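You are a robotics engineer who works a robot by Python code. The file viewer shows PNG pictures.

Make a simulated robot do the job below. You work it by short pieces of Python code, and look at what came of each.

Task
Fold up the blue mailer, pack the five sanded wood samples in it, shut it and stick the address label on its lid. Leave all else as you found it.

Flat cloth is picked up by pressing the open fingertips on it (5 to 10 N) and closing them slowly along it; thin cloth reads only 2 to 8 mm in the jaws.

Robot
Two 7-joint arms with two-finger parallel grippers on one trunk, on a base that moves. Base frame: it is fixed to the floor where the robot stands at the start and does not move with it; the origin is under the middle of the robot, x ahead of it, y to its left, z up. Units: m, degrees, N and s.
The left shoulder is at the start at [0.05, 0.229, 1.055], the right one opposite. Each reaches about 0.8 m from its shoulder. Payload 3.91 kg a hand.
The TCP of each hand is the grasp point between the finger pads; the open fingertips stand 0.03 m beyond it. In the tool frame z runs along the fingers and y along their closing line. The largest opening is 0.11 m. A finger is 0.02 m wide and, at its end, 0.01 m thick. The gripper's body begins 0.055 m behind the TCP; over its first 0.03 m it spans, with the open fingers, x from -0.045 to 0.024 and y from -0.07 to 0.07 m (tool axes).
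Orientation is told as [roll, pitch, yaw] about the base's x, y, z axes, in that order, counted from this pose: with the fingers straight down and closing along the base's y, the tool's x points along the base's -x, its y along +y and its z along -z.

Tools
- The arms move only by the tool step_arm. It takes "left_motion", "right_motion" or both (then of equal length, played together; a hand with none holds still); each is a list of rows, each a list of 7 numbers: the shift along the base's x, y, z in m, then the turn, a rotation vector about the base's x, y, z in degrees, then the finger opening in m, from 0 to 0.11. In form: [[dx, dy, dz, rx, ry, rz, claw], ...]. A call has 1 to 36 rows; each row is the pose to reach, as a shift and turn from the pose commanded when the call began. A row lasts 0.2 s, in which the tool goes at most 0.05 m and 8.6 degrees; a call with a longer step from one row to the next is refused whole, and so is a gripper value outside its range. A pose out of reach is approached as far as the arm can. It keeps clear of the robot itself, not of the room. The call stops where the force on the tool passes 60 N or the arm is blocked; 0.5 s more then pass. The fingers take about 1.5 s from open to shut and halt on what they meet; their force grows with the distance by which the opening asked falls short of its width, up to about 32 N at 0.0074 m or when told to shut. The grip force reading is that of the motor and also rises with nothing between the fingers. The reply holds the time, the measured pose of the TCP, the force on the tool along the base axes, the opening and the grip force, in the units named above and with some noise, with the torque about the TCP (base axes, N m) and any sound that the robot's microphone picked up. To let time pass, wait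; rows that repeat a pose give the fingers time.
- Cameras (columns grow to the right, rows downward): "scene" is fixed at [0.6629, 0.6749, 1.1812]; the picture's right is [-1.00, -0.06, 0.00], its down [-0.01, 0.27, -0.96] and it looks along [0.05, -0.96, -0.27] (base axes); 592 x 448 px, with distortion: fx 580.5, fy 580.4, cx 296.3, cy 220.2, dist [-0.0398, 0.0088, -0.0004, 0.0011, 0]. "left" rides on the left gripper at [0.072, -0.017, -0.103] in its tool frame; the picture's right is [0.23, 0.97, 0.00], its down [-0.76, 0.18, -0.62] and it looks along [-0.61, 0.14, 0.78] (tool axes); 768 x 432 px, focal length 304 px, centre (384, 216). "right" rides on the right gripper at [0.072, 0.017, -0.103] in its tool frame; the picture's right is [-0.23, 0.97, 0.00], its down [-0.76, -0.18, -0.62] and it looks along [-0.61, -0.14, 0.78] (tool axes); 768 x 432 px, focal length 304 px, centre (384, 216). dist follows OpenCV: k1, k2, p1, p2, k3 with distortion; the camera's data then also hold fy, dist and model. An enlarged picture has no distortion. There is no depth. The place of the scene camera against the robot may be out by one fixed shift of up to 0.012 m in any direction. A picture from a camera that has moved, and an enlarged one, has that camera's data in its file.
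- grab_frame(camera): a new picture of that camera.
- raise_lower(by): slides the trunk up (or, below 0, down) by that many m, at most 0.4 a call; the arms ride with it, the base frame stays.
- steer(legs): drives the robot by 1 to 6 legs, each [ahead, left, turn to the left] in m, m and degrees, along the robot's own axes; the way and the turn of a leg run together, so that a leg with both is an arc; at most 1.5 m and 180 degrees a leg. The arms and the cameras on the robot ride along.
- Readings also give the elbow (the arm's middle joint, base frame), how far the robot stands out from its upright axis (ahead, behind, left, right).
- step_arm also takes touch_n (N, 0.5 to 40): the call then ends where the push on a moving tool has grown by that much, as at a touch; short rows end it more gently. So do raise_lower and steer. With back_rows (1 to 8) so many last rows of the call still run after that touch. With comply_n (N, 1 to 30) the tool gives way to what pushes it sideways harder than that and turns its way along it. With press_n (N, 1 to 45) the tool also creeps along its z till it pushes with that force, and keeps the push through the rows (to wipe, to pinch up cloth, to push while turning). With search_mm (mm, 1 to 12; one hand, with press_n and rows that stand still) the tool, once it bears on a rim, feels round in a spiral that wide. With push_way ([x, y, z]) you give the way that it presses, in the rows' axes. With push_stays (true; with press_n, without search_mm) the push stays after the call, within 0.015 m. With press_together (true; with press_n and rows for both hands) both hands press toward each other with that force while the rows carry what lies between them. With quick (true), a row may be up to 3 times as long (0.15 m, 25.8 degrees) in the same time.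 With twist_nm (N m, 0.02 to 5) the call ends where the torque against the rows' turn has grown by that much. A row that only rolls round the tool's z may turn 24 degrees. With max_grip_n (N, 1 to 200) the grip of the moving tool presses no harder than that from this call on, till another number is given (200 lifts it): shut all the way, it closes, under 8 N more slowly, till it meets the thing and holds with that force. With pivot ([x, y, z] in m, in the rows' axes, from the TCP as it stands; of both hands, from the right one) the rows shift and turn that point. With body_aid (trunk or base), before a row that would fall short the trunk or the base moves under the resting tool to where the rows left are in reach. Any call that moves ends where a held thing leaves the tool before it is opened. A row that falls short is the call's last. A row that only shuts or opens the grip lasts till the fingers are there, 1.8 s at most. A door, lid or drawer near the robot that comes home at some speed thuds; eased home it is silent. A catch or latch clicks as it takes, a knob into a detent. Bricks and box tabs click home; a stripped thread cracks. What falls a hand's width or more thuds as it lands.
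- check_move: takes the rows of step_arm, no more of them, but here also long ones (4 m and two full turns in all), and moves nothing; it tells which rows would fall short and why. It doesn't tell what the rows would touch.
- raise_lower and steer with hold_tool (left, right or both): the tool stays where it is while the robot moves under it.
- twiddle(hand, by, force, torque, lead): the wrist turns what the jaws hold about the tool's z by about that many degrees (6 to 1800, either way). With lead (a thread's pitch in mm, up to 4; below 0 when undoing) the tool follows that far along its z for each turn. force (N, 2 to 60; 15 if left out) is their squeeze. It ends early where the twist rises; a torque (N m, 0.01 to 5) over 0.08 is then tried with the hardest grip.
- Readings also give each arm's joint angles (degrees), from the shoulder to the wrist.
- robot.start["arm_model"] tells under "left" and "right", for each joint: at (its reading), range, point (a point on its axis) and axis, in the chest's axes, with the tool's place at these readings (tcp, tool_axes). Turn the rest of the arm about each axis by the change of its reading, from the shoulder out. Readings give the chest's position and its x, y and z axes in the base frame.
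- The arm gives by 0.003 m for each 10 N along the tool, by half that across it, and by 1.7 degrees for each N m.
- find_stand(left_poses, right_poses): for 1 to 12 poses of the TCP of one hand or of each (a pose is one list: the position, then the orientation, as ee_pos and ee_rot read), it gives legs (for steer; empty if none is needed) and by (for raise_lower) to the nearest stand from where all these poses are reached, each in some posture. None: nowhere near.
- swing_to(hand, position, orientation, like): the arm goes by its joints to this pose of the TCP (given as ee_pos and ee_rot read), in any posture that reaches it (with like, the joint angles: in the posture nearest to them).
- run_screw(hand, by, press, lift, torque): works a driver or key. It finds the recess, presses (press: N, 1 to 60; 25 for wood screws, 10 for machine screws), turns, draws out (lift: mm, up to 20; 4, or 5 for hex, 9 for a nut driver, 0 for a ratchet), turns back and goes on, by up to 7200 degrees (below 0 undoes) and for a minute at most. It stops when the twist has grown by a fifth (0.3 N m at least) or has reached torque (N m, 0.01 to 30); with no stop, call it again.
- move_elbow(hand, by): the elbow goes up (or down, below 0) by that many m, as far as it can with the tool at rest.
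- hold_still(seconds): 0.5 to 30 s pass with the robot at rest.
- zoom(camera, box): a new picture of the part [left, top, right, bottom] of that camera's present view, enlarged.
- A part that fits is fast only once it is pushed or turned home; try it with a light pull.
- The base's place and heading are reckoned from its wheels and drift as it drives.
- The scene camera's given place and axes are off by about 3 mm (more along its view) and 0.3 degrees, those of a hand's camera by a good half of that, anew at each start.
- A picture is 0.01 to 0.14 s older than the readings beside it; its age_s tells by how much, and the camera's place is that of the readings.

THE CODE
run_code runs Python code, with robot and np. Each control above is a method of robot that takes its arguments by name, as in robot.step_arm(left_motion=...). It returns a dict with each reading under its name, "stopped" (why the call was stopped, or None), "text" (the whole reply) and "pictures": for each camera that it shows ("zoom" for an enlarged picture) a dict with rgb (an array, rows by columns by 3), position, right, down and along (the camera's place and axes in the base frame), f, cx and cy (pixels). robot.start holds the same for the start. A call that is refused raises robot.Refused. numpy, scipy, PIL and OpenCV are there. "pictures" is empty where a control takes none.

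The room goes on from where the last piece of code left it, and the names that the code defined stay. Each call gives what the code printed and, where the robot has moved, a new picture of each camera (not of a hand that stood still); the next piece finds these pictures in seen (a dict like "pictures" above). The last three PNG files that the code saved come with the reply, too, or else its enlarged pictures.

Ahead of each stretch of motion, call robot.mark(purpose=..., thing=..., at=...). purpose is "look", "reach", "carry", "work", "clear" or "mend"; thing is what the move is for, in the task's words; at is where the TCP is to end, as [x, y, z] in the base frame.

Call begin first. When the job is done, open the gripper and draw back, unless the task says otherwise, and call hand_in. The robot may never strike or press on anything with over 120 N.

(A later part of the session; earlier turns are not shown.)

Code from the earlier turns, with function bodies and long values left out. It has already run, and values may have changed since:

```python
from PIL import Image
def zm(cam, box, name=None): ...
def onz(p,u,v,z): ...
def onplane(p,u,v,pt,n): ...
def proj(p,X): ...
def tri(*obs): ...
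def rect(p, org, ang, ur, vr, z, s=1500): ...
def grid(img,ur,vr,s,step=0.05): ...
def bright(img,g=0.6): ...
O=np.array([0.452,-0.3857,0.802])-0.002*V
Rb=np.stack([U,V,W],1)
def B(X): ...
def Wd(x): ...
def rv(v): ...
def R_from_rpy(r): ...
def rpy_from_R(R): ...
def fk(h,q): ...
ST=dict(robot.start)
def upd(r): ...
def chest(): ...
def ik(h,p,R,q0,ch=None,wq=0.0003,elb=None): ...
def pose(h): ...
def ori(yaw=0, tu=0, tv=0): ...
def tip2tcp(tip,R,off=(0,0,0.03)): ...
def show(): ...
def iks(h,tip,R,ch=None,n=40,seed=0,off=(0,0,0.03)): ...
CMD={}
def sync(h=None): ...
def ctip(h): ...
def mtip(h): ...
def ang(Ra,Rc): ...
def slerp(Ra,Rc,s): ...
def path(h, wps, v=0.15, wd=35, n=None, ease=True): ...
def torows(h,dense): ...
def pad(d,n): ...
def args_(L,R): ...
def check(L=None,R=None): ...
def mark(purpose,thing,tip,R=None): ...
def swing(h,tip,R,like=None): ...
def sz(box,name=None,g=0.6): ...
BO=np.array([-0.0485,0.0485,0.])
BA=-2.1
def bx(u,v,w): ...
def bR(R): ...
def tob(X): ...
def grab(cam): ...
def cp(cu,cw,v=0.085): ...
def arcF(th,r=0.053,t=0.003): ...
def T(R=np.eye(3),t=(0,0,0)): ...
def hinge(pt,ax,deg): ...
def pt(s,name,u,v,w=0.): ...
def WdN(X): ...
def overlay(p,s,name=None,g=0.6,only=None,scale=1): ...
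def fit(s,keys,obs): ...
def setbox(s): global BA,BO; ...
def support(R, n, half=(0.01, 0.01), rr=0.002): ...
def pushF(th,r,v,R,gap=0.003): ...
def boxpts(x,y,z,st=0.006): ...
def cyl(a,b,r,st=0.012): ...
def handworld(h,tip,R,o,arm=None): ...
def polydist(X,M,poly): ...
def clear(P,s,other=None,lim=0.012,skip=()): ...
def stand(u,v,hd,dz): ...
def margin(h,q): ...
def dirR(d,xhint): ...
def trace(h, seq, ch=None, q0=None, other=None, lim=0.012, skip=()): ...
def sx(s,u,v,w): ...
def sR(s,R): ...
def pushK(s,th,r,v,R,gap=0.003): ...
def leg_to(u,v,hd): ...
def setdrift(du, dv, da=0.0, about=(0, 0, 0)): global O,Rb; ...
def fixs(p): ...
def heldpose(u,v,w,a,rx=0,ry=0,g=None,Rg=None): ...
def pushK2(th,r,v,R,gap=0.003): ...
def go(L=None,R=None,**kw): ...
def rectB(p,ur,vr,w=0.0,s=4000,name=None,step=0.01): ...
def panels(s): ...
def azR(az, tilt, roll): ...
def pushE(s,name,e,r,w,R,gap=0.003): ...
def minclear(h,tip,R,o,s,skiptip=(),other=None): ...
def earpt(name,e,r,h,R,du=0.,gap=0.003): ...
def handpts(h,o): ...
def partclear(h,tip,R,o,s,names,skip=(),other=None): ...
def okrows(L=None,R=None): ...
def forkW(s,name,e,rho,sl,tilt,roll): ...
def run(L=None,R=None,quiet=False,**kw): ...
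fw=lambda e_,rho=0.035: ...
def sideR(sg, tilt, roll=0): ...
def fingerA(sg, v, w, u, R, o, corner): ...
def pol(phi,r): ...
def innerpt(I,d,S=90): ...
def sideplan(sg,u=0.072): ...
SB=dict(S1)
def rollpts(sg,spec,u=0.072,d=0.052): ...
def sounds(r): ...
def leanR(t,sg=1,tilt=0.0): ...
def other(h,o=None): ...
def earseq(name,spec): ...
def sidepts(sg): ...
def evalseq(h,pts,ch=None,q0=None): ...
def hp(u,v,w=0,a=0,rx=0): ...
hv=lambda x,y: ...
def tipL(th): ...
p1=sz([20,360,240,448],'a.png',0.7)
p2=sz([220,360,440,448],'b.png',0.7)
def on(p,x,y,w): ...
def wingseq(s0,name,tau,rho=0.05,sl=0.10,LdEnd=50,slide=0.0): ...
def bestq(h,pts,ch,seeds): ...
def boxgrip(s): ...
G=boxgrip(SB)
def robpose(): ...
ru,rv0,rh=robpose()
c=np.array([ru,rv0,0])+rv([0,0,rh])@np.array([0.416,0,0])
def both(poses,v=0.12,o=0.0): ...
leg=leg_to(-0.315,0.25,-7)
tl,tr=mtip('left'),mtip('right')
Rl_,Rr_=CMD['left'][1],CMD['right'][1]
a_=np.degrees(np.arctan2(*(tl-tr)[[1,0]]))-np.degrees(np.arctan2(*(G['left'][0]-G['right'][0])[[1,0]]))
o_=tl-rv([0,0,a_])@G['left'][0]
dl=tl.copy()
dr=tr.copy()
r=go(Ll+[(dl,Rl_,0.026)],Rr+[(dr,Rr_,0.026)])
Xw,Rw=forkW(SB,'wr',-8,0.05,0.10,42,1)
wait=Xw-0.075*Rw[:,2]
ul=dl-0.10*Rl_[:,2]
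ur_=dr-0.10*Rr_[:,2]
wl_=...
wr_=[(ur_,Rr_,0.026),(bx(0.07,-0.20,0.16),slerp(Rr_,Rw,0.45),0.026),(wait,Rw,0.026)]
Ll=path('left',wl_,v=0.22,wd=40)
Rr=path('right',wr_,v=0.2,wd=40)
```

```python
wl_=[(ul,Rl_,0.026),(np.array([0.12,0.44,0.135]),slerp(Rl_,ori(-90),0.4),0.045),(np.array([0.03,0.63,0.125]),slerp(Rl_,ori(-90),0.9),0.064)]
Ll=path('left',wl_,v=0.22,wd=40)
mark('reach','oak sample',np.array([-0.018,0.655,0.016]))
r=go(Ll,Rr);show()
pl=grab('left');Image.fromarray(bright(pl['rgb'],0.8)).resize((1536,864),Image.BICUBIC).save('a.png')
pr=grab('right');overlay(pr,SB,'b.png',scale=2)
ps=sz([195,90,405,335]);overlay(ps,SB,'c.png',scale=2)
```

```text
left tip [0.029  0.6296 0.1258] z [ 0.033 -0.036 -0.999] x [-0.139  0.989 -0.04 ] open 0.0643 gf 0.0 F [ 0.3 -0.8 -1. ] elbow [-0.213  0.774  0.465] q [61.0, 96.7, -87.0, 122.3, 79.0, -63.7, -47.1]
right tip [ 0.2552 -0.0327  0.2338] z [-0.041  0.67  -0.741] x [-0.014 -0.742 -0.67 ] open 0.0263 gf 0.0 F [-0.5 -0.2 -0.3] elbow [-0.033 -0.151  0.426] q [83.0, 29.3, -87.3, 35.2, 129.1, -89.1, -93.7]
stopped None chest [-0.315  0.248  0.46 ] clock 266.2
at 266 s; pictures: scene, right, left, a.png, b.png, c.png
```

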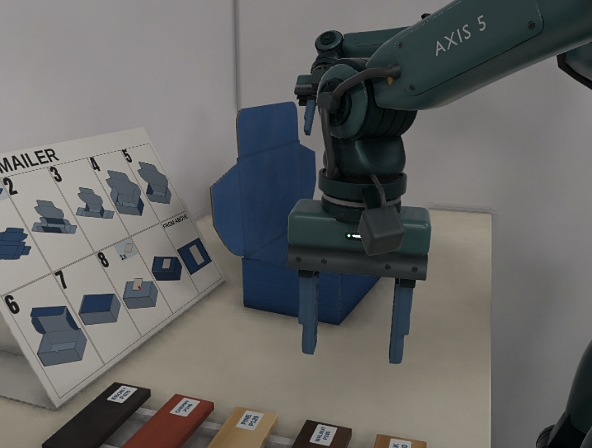

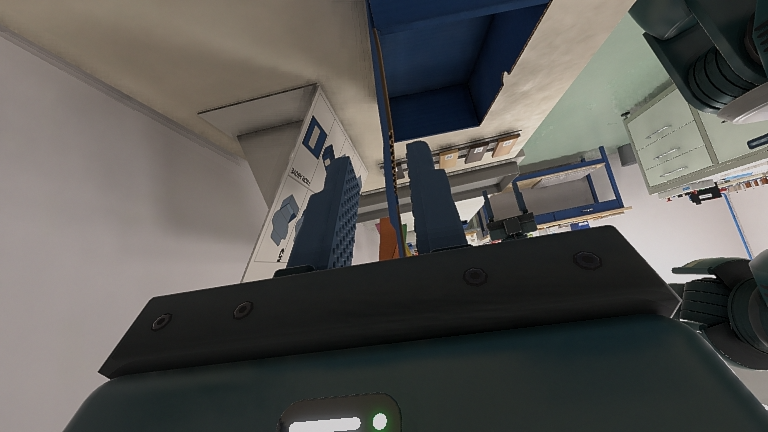

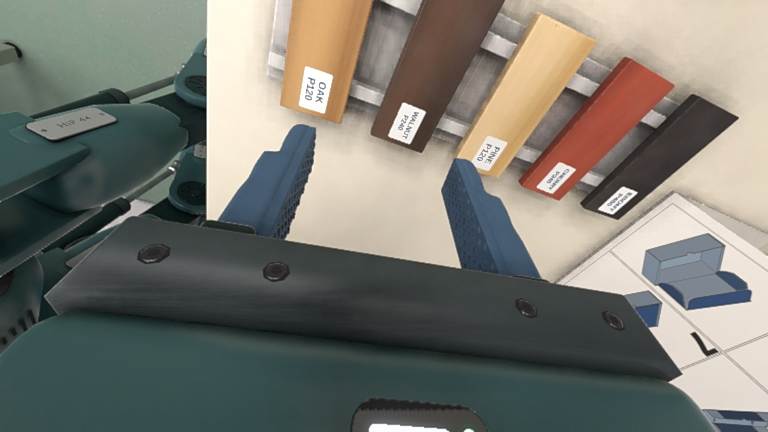

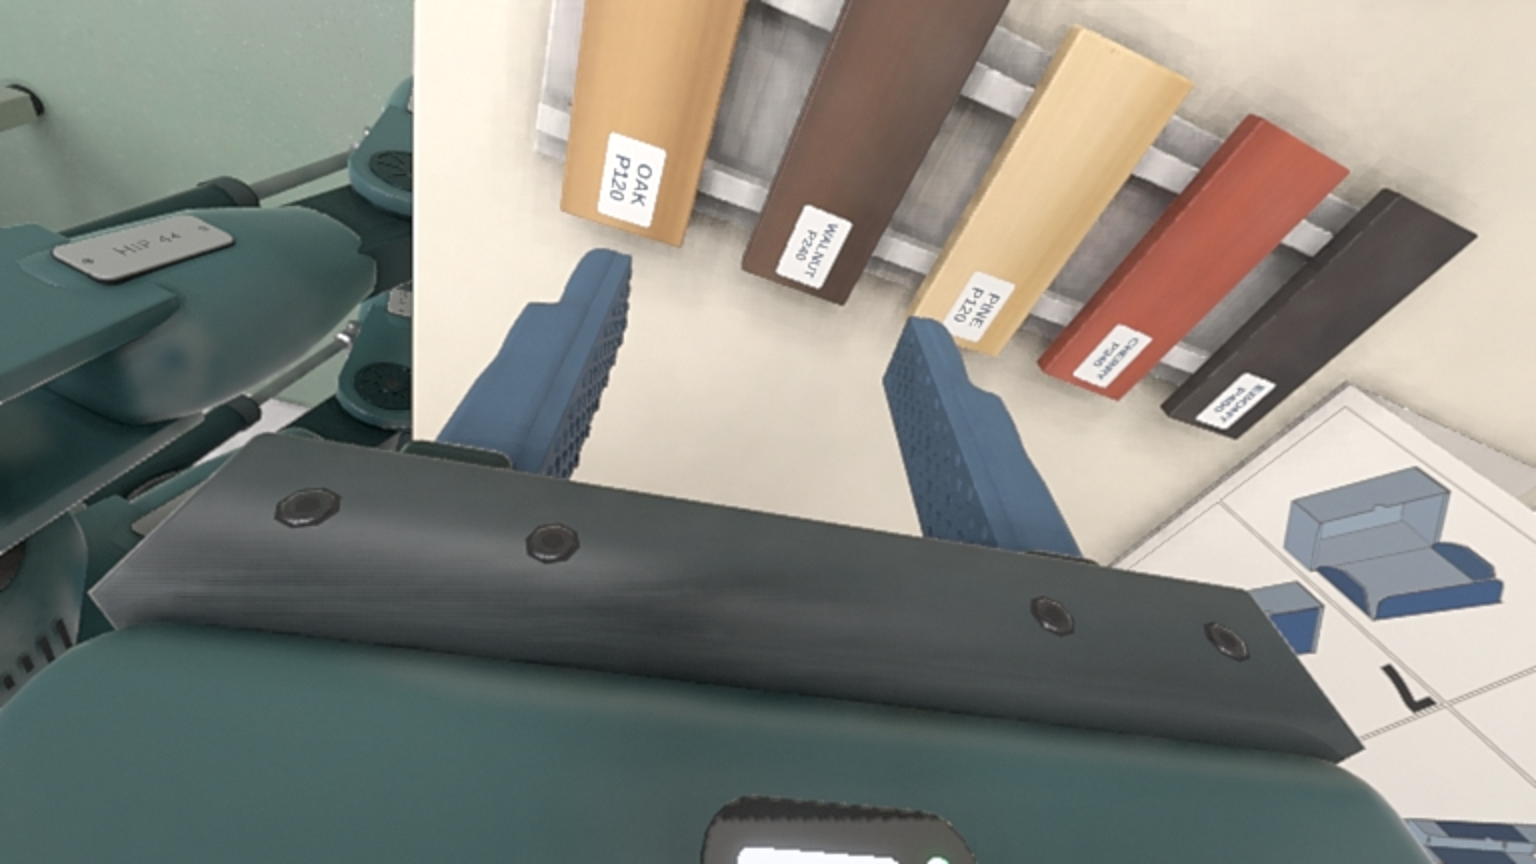

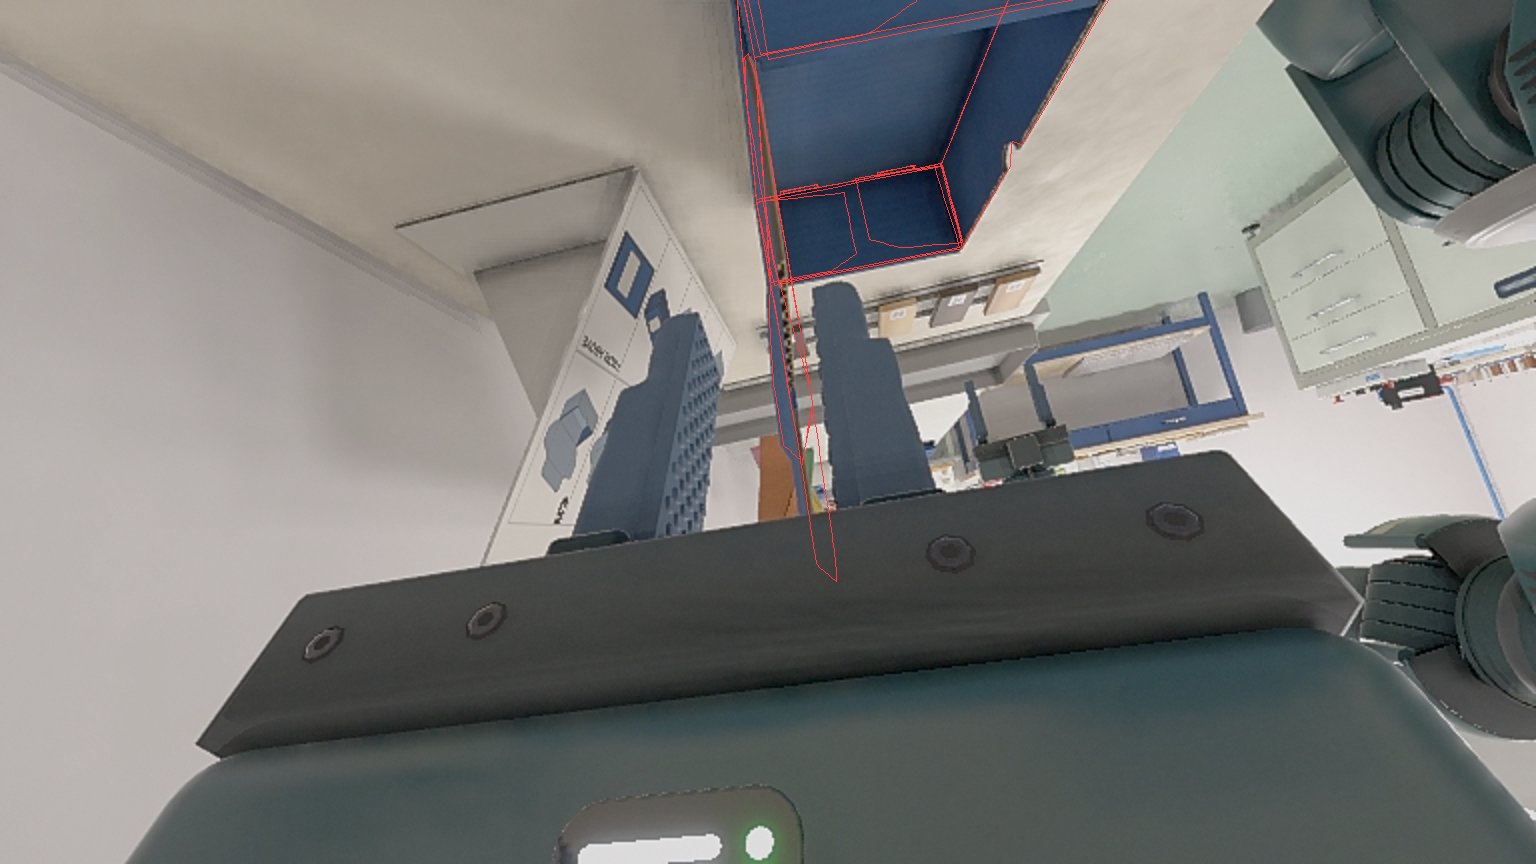

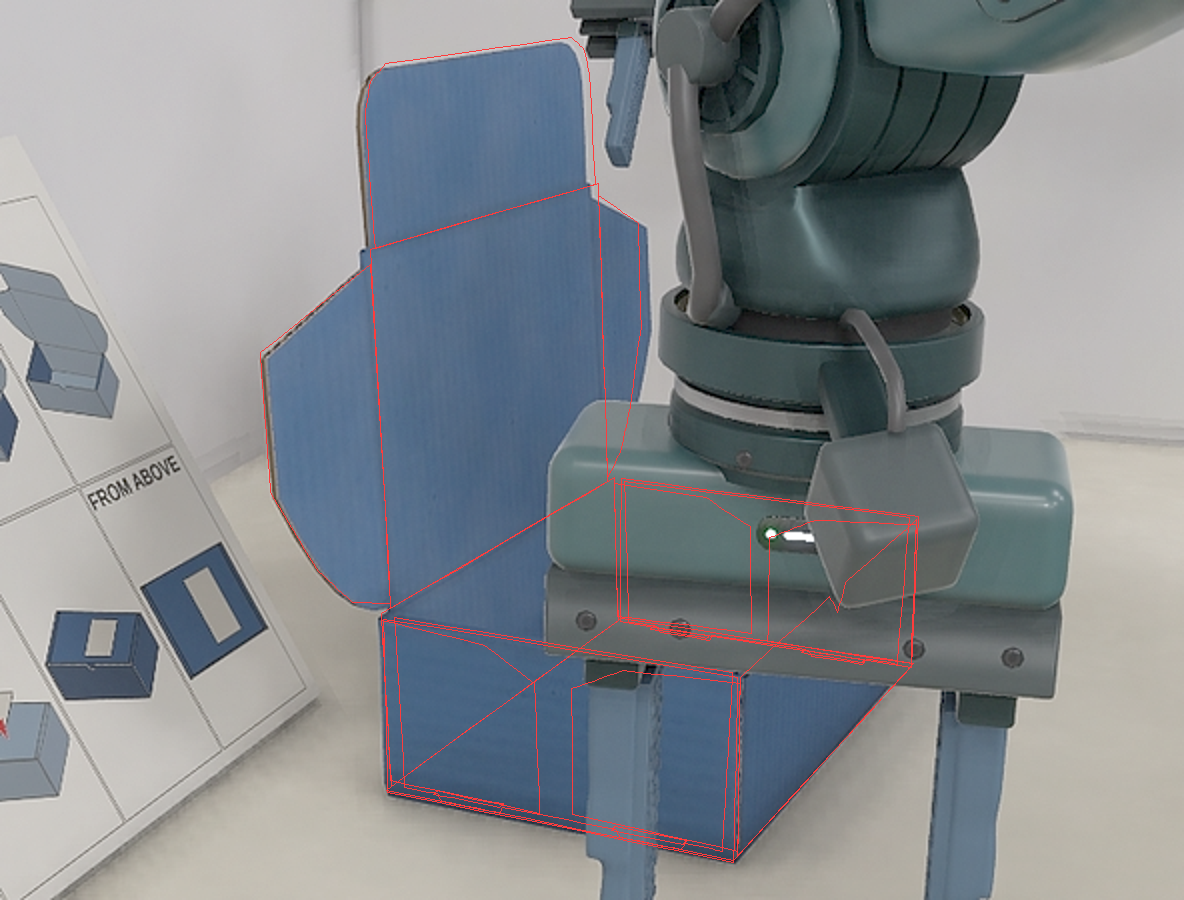

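```python
pzr=zm('right',[425,120,535,175]);Image.fromarray(bright(pzr['rgb'],0.8)).resize((1536,864),Image.BICUBIC).save('a.png')
Lc={'oak':[(561,210),(682,247)],'walnut':[(744,269),(845,305)],'pine':[None,(996,355)],'cherry':[(1043,370),(1117,401)],'ebony':[(1168,417),(1236,439)]}
Sc={'oak':(p2,[(556,425),(423,403)]),'walnut':(p2,[(355,389),(234,364)]),'pine':(p2,[(157,349),(45,329)]),'cherry':(p1,[(522,319),(418,297)]),'ebony':(p1,[(354,286),(258,267)])}
for k in Lc:
    for i in (0,1):
        if Lc[k][i]: X,e=tri((pl,*hv(*Lc[k][i])),(Sc[k][0],*Sc[k][1][i]));print(k,i,B(X).round(4),e)
for y in (20,200,430): print('edge',on(pl,*hv(413,y),-0.003).round(4))
pzl=zm('left',[500,0,750,230]);Image.fromarray(bright(pzl['rgb'],0.7)).resize((1536,864),Image.BICUBIC).save('b.png')
```

```text
oak 0 [-0.0407  0.5939  0.0248] [0.0016, 0.0016]
oak 1 [0.0063 0.5964 0.0253] [0.0015, 0.0015]
walnut 0 [0.0319 0.5966 0.0259] [0.002, 0.002]
walnut 1 [0.0776 0.5971 0.0272] [0.0016, 0.0016]
pine 1 [0.1534 0.5985 0.0274] [0.001, 0.001]
cherry 0 [0.1792 0.5991 0.0275] [0.0007, 0.0007]
cherry 1 [0.228  0.5953 0.0251] [0.0003, 0.0003]
ebony 0 [0.2573 0.597  0.0262] [0.001, 0.001]
ebony 1 [0.3033 0.5976 0.0261] [0.0004, 0.0004]
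edge [-0.1023  0.6311 -0.003 ]
edge [-0.102   0.5638 -0.003 ]
edge [-0.1013  0.4278 -0.003 ]
at 266 s; pictures: a.png, b.png
```

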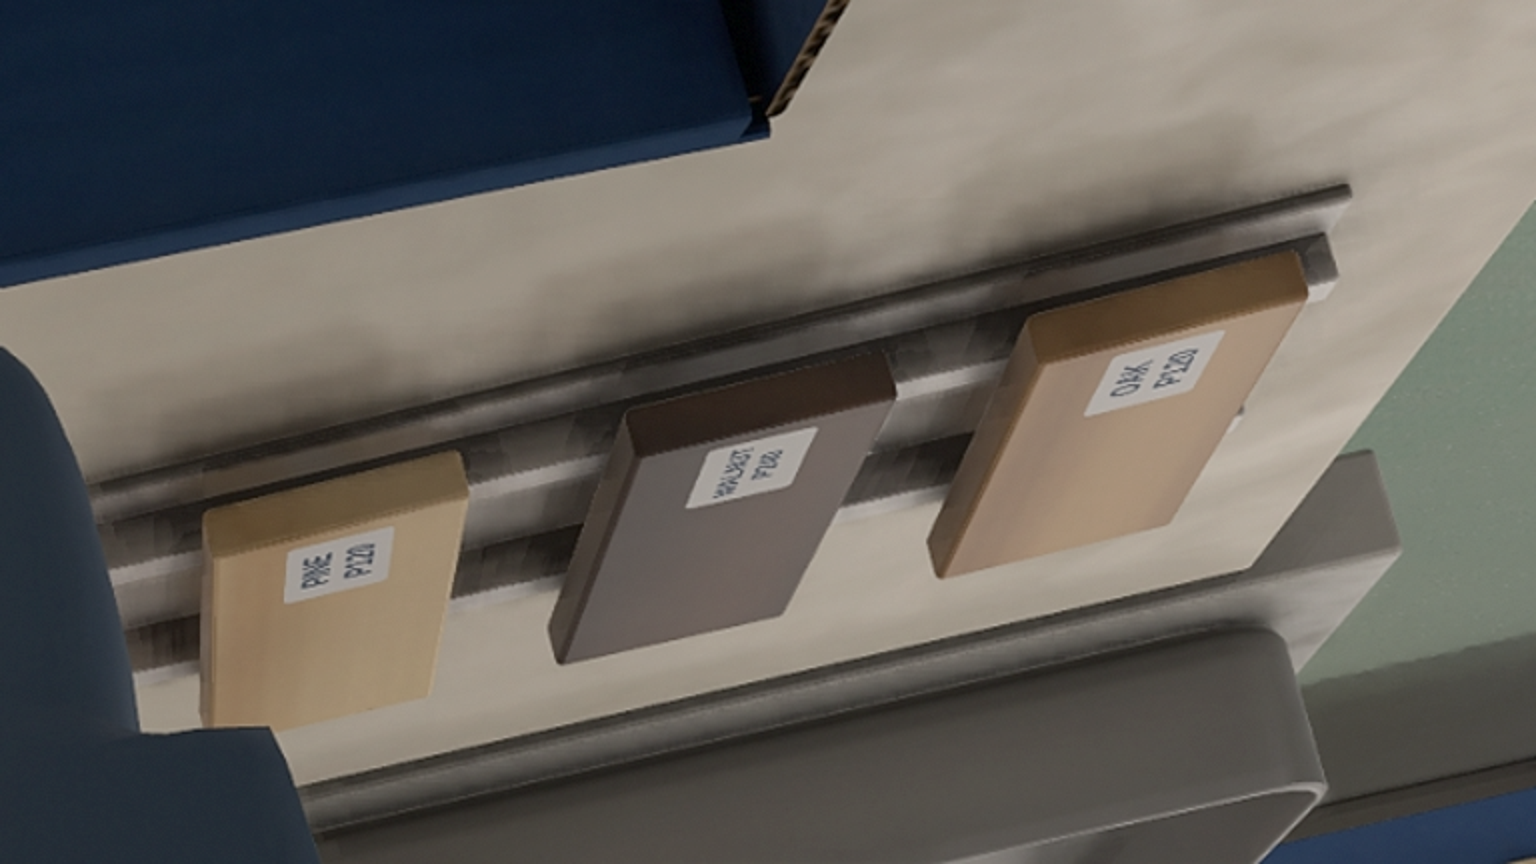

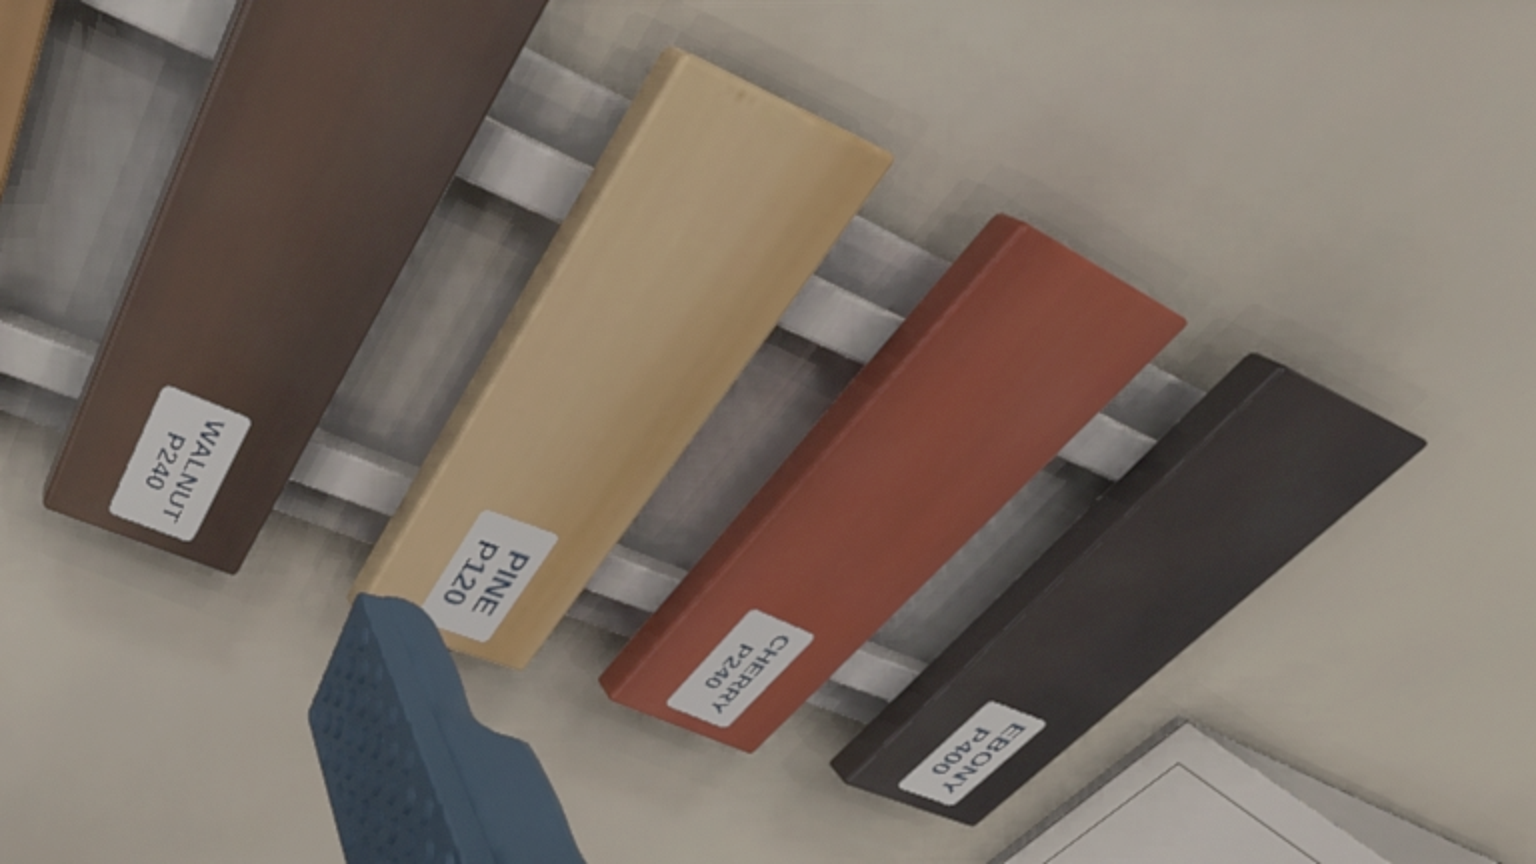

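```python
Rc={'oak':[(1306,294),(1040,366)],'walnut':[(895,398),(635,457)],'pine':[(469,494),(214,559)]}
for k in Rc:
    for i in (0,1):
        if Lc[k][i]: X,e=tri((pl,*hv(*Lc[k][i])),(pzr,*hv(*Rc[k][i])));X2,e2=tri((Sc[k][0],*Sc[k][1][i]),(pzr,*hv(*Rc[k][i])));print(k,i,B(X).round(4),e,B(X2).round(4),e2)
X=B(tri((pl,*hv(*Lc['oak'][1])),(pzr,*hv(*Rc['oak'][1])))[0])
for t in (0.008,0.009,0.01): print(t,proj(pzr,Wd(X-[0,0,t]))*2+0.5,proj(pzr,Wd(X))*2+0.5)
WT=0.026
C={'oak':[(pl,561,210),(pl,682,247),(pl,584,0),(pl,746,0)],'walnut':[(pzl,48,507),(pzl,236,574),(pzl,249,0),(pzl,549,0)],'pine':[None,(pzl,525,668),(pzl,686,53),(pzl,894,157)],'cherry':[(pzl,611,699),(pzl,753,753),(pzl,1024,223),(pzl,1187,321)],'ebony':[(pzl,847,785),(pzl,975,826),(pzl,1282,368),(pzl,1427,441)]}
for k,cs in C.items(): print(k,[on(c[0],*hv(c[1],c[2]),WT)[:2].round(4).tolist() if c else None for c in cs])
print('rails',[on(pzl,*hv(*c),0.017)[:2].round(4).tolist() for c in [(360,448),(340,497),(540,140),(520,205)]])
```

```text
oak 0 [-0.0379  0.5944  0.0234] [0.0015, 0.0015] [-0.0393  0.5936  0.0239] [0.0031, 0.0031]
oak 1 [0.0092 0.5965 0.024 ] [0.0014, 0.0014] [0.0078 0.5959 0.0243] [0.0029, 0.0029]
walnut 0 [0.0354 0.596  0.0235] [0.0012, 0.0012] [0.0336 0.5948 0.024 ] [0.0033, 0.0033]
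walnut 1 [0.0824 0.5953 0.0229] [0.0016, 0.0016] [0.081  0.593  0.0236] [0.0035, 0.0035]
pine 1 [0.1603 0.5959 0.0224] [0.0019, 0.0019] [0.159  0.5927 0.0232] [0.0036, 0.0036]
0.008 [[1036.9755  323.5356]] [[1048.2943  364.0546]]
0.009 [[1035.5636  318.4812]] [[1048.2943  364.0546]]
0.01 [[1034.1523  313.4291]] [[1048.2943  364.0546]]
oak [[-0.039, 0.5951], [0.0078, 0.597], [-0.0423, 0.6635], [0.0043, 0.6815]]
walnut [[0.034, 0.5964], [0.0795, 0.596], [0.0347, 0.6931], [0.0813, 0.7111]]
pine [None, [0.1568, 0.5975], [0.1078, 0.7133], [0.1539, 0.7142]]
cherry [[0.1826, 0.5972], [0.2286, 0.596], [0.1856, 0.7146], [0.2317, 0.7132]]
ebony [[0.2604, 0.5961], [0.3056, 0.5971], [0.259, 0.7137], [0.3043, 0.7143]]
rails [[0.0946, 0.6292], [0.0961, 0.6176], [0.0959, 0.693], [0.0989, 0.6825]]
at 266 s; pictures: none, as the robot has not moved
```

```python
SAMP={'oak':(-0.0178,0.655,2.5),'walnut':(0.0575,0.655,-0.7),'pine':(0.1325,0.6555,1.4),'cherry':(0.2072,0.655,-1.5),'ebony':(0.2822,0.655,0.6)}
HG=0.0162
def gpose(k): u,v,a=SAMP[k];return np.array([u,v,HG]),ori(-90+a)
t,Rg_=gpose('oak')
Ll=path('left',[(t+[0.004,-0.002,0.05],Rg_,0.063),(t+[0,0,0.025],Rg_,0.063),(t,Rg_,0.063)],v=0.12)
mark('reach','oak sample',t,Rg_)
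r=go(Ll+[(t,Rg_,0.035)],max_grip_n=16);show()
pl=grab('left');Image.fromarray(bright(pl['rgb'],0.8)).resize((1536,864),Image.BICUBIC).save('a.png')
ps=sz([330,360,470,448],'b.png',0.7)
```

```text
left tip [-0.0177  0.6555  0.0146] z [ 0.002 -0.002 -1.   ] x [-0.045  0.999 -0.002] open 0.0473 gf 15.4 F [0.3 0.6 0. ] elbow [-0.193  0.776  0.451] q [48.9, 91.5, -97.7, 114.2, 66.2, -45.9, -48.1]
right tip [ 0.255  -0.0316  0.2333] z [-0.041  0.67  -0.741] x [-0.014 -0.742 -0.67 ] open 0.0263 gf 0.1 F [0.6 0.3 0.7] elbow [-0.034 -0.151  0.427] q [83.0, 29.2, -87.3, 35.0, 129.1, -89.1, -93.8]
stopped None chest [-0.315  0.248  0.46 ] clock 269.3
at 269 s; pictures: scene, left, a.png, b.png
```

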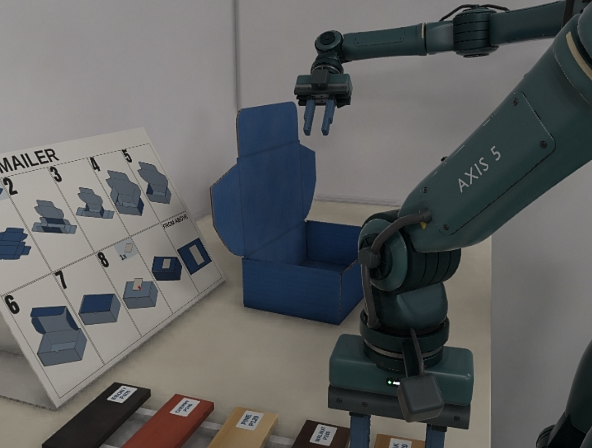

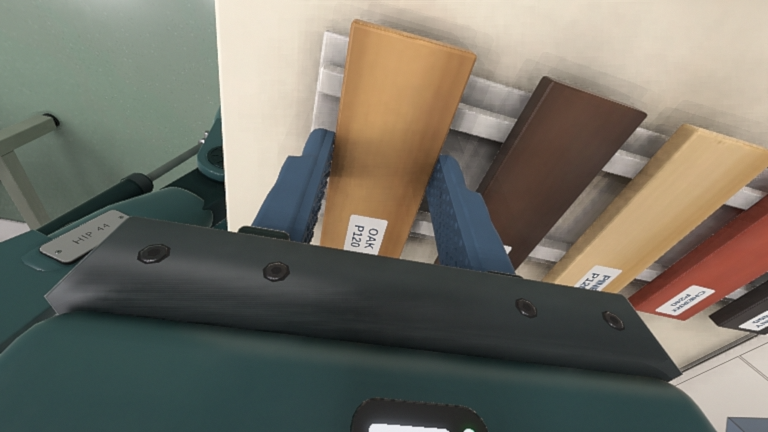

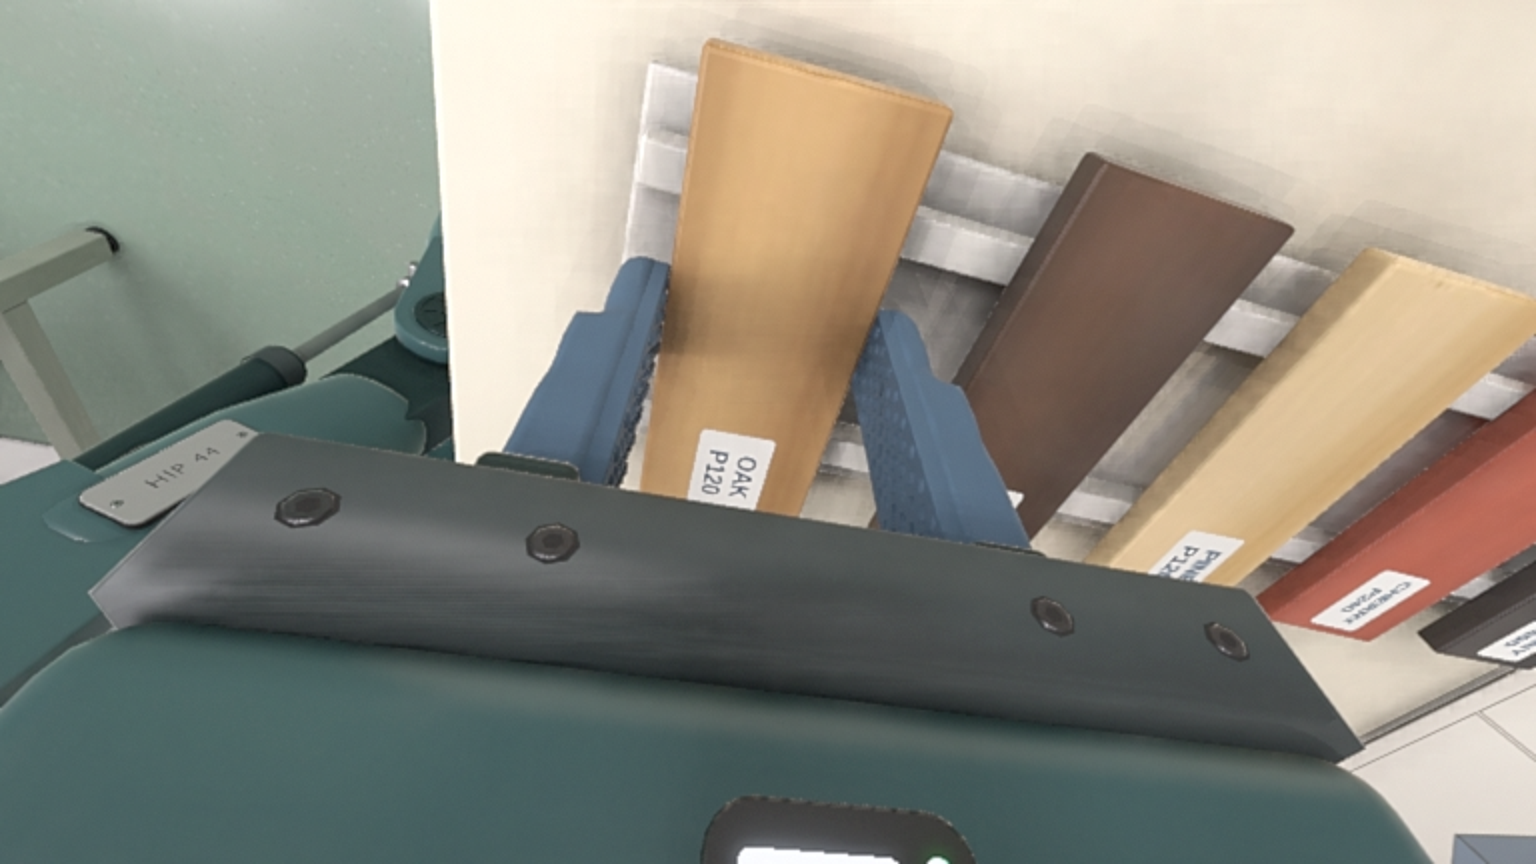

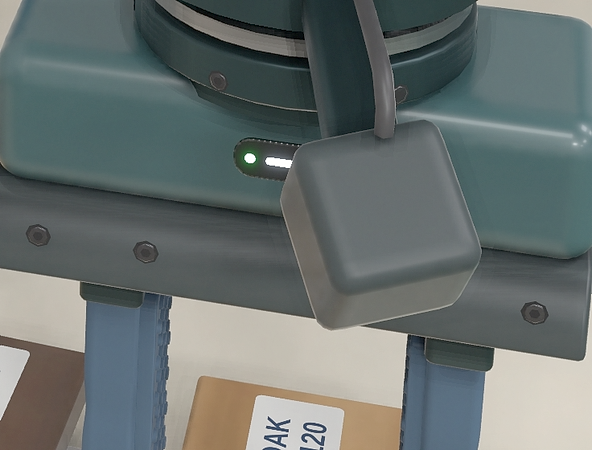

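```python
def flow(h,wps,v=0.22,wd=40,rad=0.04,slow=(0.012,0.012),start=None):
    # corner-rounded path with eased ends; wps as in path()
    P=[start or (ctip(h),CMD[h][1],CMD[h][2])]+[(np.array(w[0],float),w[1],w[2]) for w in wps]
    mix=lambda a,b,s:(a[0]+(b[0]-a[0])*s,slerp(a[1],b[1],s),a[2]+(b[2]-a[2])*s)
    Q=[P[0]]
    for a,b,c in zip(P[:-2],P[1:-1],P[2:]):
        la,lc=np.linalg.norm(b[0]-a[0]),np.linalg.norm(c[0]-b[0]);A=mix(b,a,min(.5,rad/max(la,1e-6)));C=mix(b,c,min(.5,rad/max(lc,1e-6)))
        Q+=[mix(mix(A,b,s),mix(b,C,s),s) for s in np.linspace(0,1,7)]
    Q.append(P[-1]);F=[Q[0]]
    for a,b in zip(Q[:-1],Q[1:]): F+=[mix(a,b,s) for s in np.linspace(0,1,11)[1:]]
    ds=np.array([max(np.linalg.norm(b[0]-a[0]),np.linalg.norm(tip2tcp(b[0],b[1])-tip2tcp(a[0],a[1])),ang(a[1],b[1])/wd*v,abs(b[2]-a[2])/0.075*v,1e-7) for a,b in zip(F[:-1],F[1:])])
    S=np.r_[0,np.cumsum(ds)];m=(S[1:]+S[:-1])/2
    vv=np.minimum(v,np.minimum(np.sqrt(0.6*(m+1e-4)) if slow[0] else v,np.sqrt(0.45*(S[-1]-m+1e-4)) if slow[1] else v));T=np.r_[0,np.cumsum(ds/vv)]
    N=int(np.ceil(T[-1]/0.2));out=[]
    for t in np.arange(1,N+1)/N*T[-1]:
        i=min(np.searchsorted(T,t-1e-9)-1,len(F)-2);out.append(mix(F[i],F[i+1],min(1,(t-T[i])/(T[i+1]-T[i]))))
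    return out
setbox(SB);RB_=ori(-90+SB['a']);UC=0.088
def carry(k,level,off):
    t,Rg_=gpose(k);p=bx(UC,0,level*0.009+off)
    mid=np.array([min(t[0],0.17)*0.5+0.085,0.50,0.13])
    return flow('left',[(t+[0,0,0.06],Rg_,0.035),(mid,slerp(Rg_,RB_,0.5),0.035),(np.array([p[0],p[1],0.14]),RB_,0.035),(p,RB_,0.035)],rad=0.05),p
Ll,p=carry('oak',0,0.0012);print(len(Ll),[np.round(x[0],3).tolist() for x in Ll])
othR=other('right');trace('left',[(str(i),*e,SB) for i,e in enumerate(Ll) if i>6],other=othR,lim=0.025,skip=('base',));print(okrows(Ll))
```

```text
20 [[-0.018, 0.655, 0.025], [-0.018, 0.655, 0.044], [-0.012, 0.645, 0.071], [0.006, 0.615, 0.09], [0.027, 0.58, 0.102], [0.048, 0.546, 0.114], [0.068, 0.51, 0.124], [0.086, 0.472, 0.13], [0.1, 0.432, 0.132], [0.114, 0.392, 0.133], [0.128, 0.352, 0.135], [0.142, 0.313, 0.136], [0.156, 0.273, 0.137], [0.17, 0.233, 0.138], [0.182, 0.198, 0.122], [0.185, 0.189, 0.084], [0.185, 0.189, 0.051], [0.185, 0.189, 0.026], [0.185, 0.189, 0.01], [0.185, 0.189, 0.001]]
7 q [ 70  66 -89 120  74 -80 -30] m24  elb [-0.07  0.72  0.41] 
8 q [ 71  58 -88 116  74 -82 -27] m27  elb [-0.03  0.7   0.4 ] 
9 q [ 72  50 -88 112  75 -83 -24] m31  elb [-0.01  0.67  0.39] 
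10 q [ 73  42 -88 106  75 -85 -22] m30  elb [0.02 0.63 0.39] 
11 q [ 73  34 -88 100  75 -86 -22] m29  elb [0.04 0.59 0.38] 
12 q [ 74  26 -88  92  76 -86 -22] m28  elb [0.05 0.55 0.38] 
13 q [ 75  18 -87  84  76 -86 -24] m28  elb [0.06 0.51 0.38] 
14 q [ 74  11 -88  73  75 -84 -27] m30  elb [0.06 0.47 0.38] 
15 q [ 71   8 -90  67  73 -81 -29] m30  elb [0.06 0.45 0.36] body-Ld:25
16 q [ 68   6 -91  63  72 -77 -31] m29  elb [0.05 0.45 0.34] body-Ld:23
17 q [ 66   5 -92  59  71 -75 -33] m27  elb [0.04 0.44 0.33] body-Ld:22
18 q [ 64   4 -93  56  70 -73 -34] m26  elb [0.04 0.43 0.33] tip-table:13 body-Ld:22
19 q [ 64   3 -93  55  70 -72 -35] m26  elb [0.04 0.43 0.32] tip-table:4 body-K:23 body-Ld:22
OK
at 269 s; pictures: scene
```

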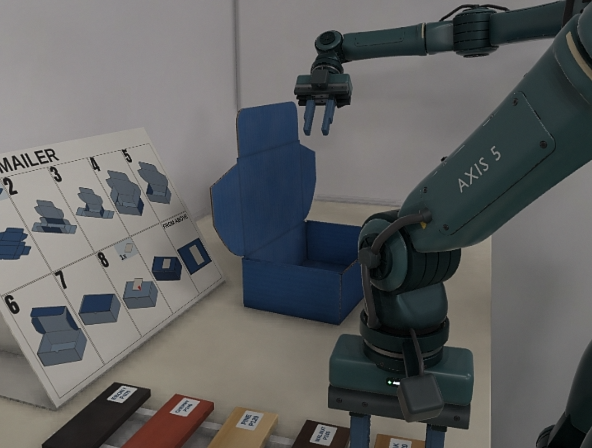

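```python
mark('carry','oak sample',p,RB_)
r=go(Ll);show()
pl=grab('left');overlay(pl,SB,'a.png',scale=2)
```

```text
left tip [0.185  0.189  0.0043] z [-0.002 -0.005 -1.   ] x [ 0.124  0.992 -0.005] open 0.0473 gf 15.0 F [-1.1  0.2  8.5] elbow [0.041 0.433 0.319] q [63.6, 3.4, -91.6, 55.4, 69.6, -72.8, -34.5]
right tip [ 0.2551 -0.0322  0.2348] z [-0.038  0.67  -0.741] x [-0.012 -0.742 -0.67 ] open 0.0263 gf 0.0 F [-0.2 -0.1  0.4] elbow [-0.034 -0.152  0.425] q [83.2, 29.3, -87.3, 35.2, 129.1, -89.2, -93.6]
stopped None chest [-0.317  0.248  0.456] clock 273.8
at 274 s; pictures: scene, left, a.png
```

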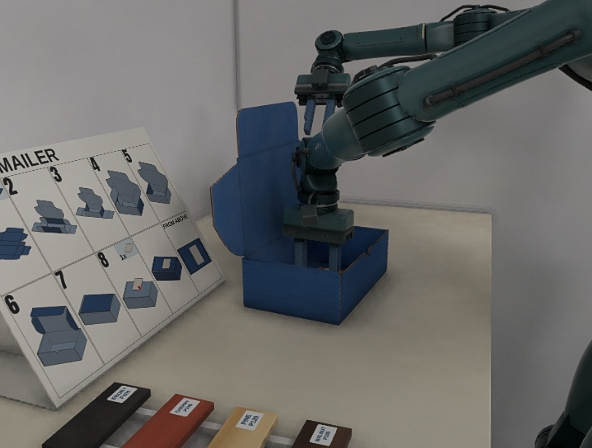

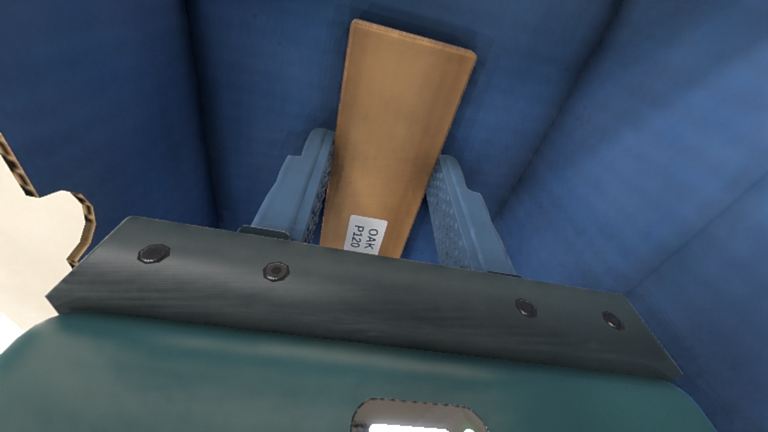

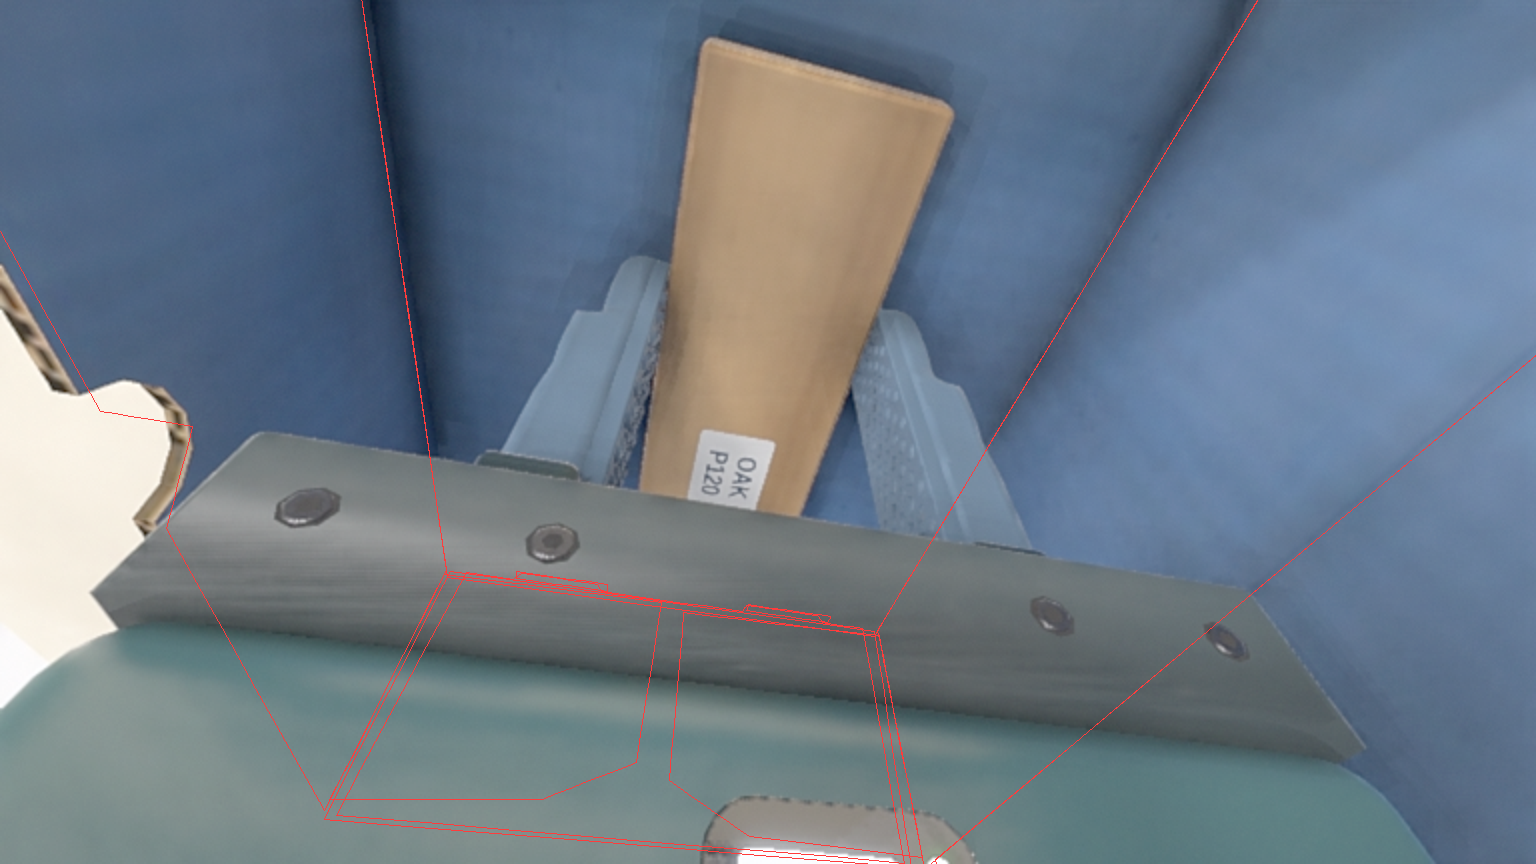

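```python
pz=zm('left',[290,0,500,150]);Image.fromarray(bright(pz['rgb'],0.7)).resize((1536,864),Image.BICUBIC).save('a.png')
for w in (0.009,0.011,0.013,0.015):
    A=[on(pl,*hv(*c),w) for c in [(706,48),(641,488)]];Bq=[on(pl,*hv(*c),w) for c in [(951,116),(801,513)]]
    d=(A[1]-A[0]);d/=np.linalg.norm(d);n=np.array([-d[1],d[0],0]);print(w,[(round(float((b-A[0])@n),4)) for b in Bq])
for w in (0,0.002,0.004): print(w,[ (rv([0,0,-BA])@(on(pl,*hv(*c),w)-BO)).round(4)[:2].tolist() for c in [(371,30),(428,420),(1230,30),(1000,430)]])
ps=sz([230,215,400,335]);overlay(ps,SB,'b.png',scale=2)
```

```text
0.009 [0.0475, 0.0483]
0.011 [0.0467, 0.0475]
0.013 [0.046, 0.0468]
0.015 [0.0453, 0.046]
0 [[0.0006, 0.0447], [0.0008, -0.051], [0.1591, 0.0821], [0.1613, -0.0168]]
0.002 [[0.0016, 0.0451], [0.0018, -0.0492], [0.1578, 0.0819], [0.1599, -0.0155]]
0.004 [[0.0026, 0.0456], [0.0028, -0.0474], [0.1565, 0.0818], [0.1586, -0.0142]]
at 274 s; pictures: a.png, b.png
```

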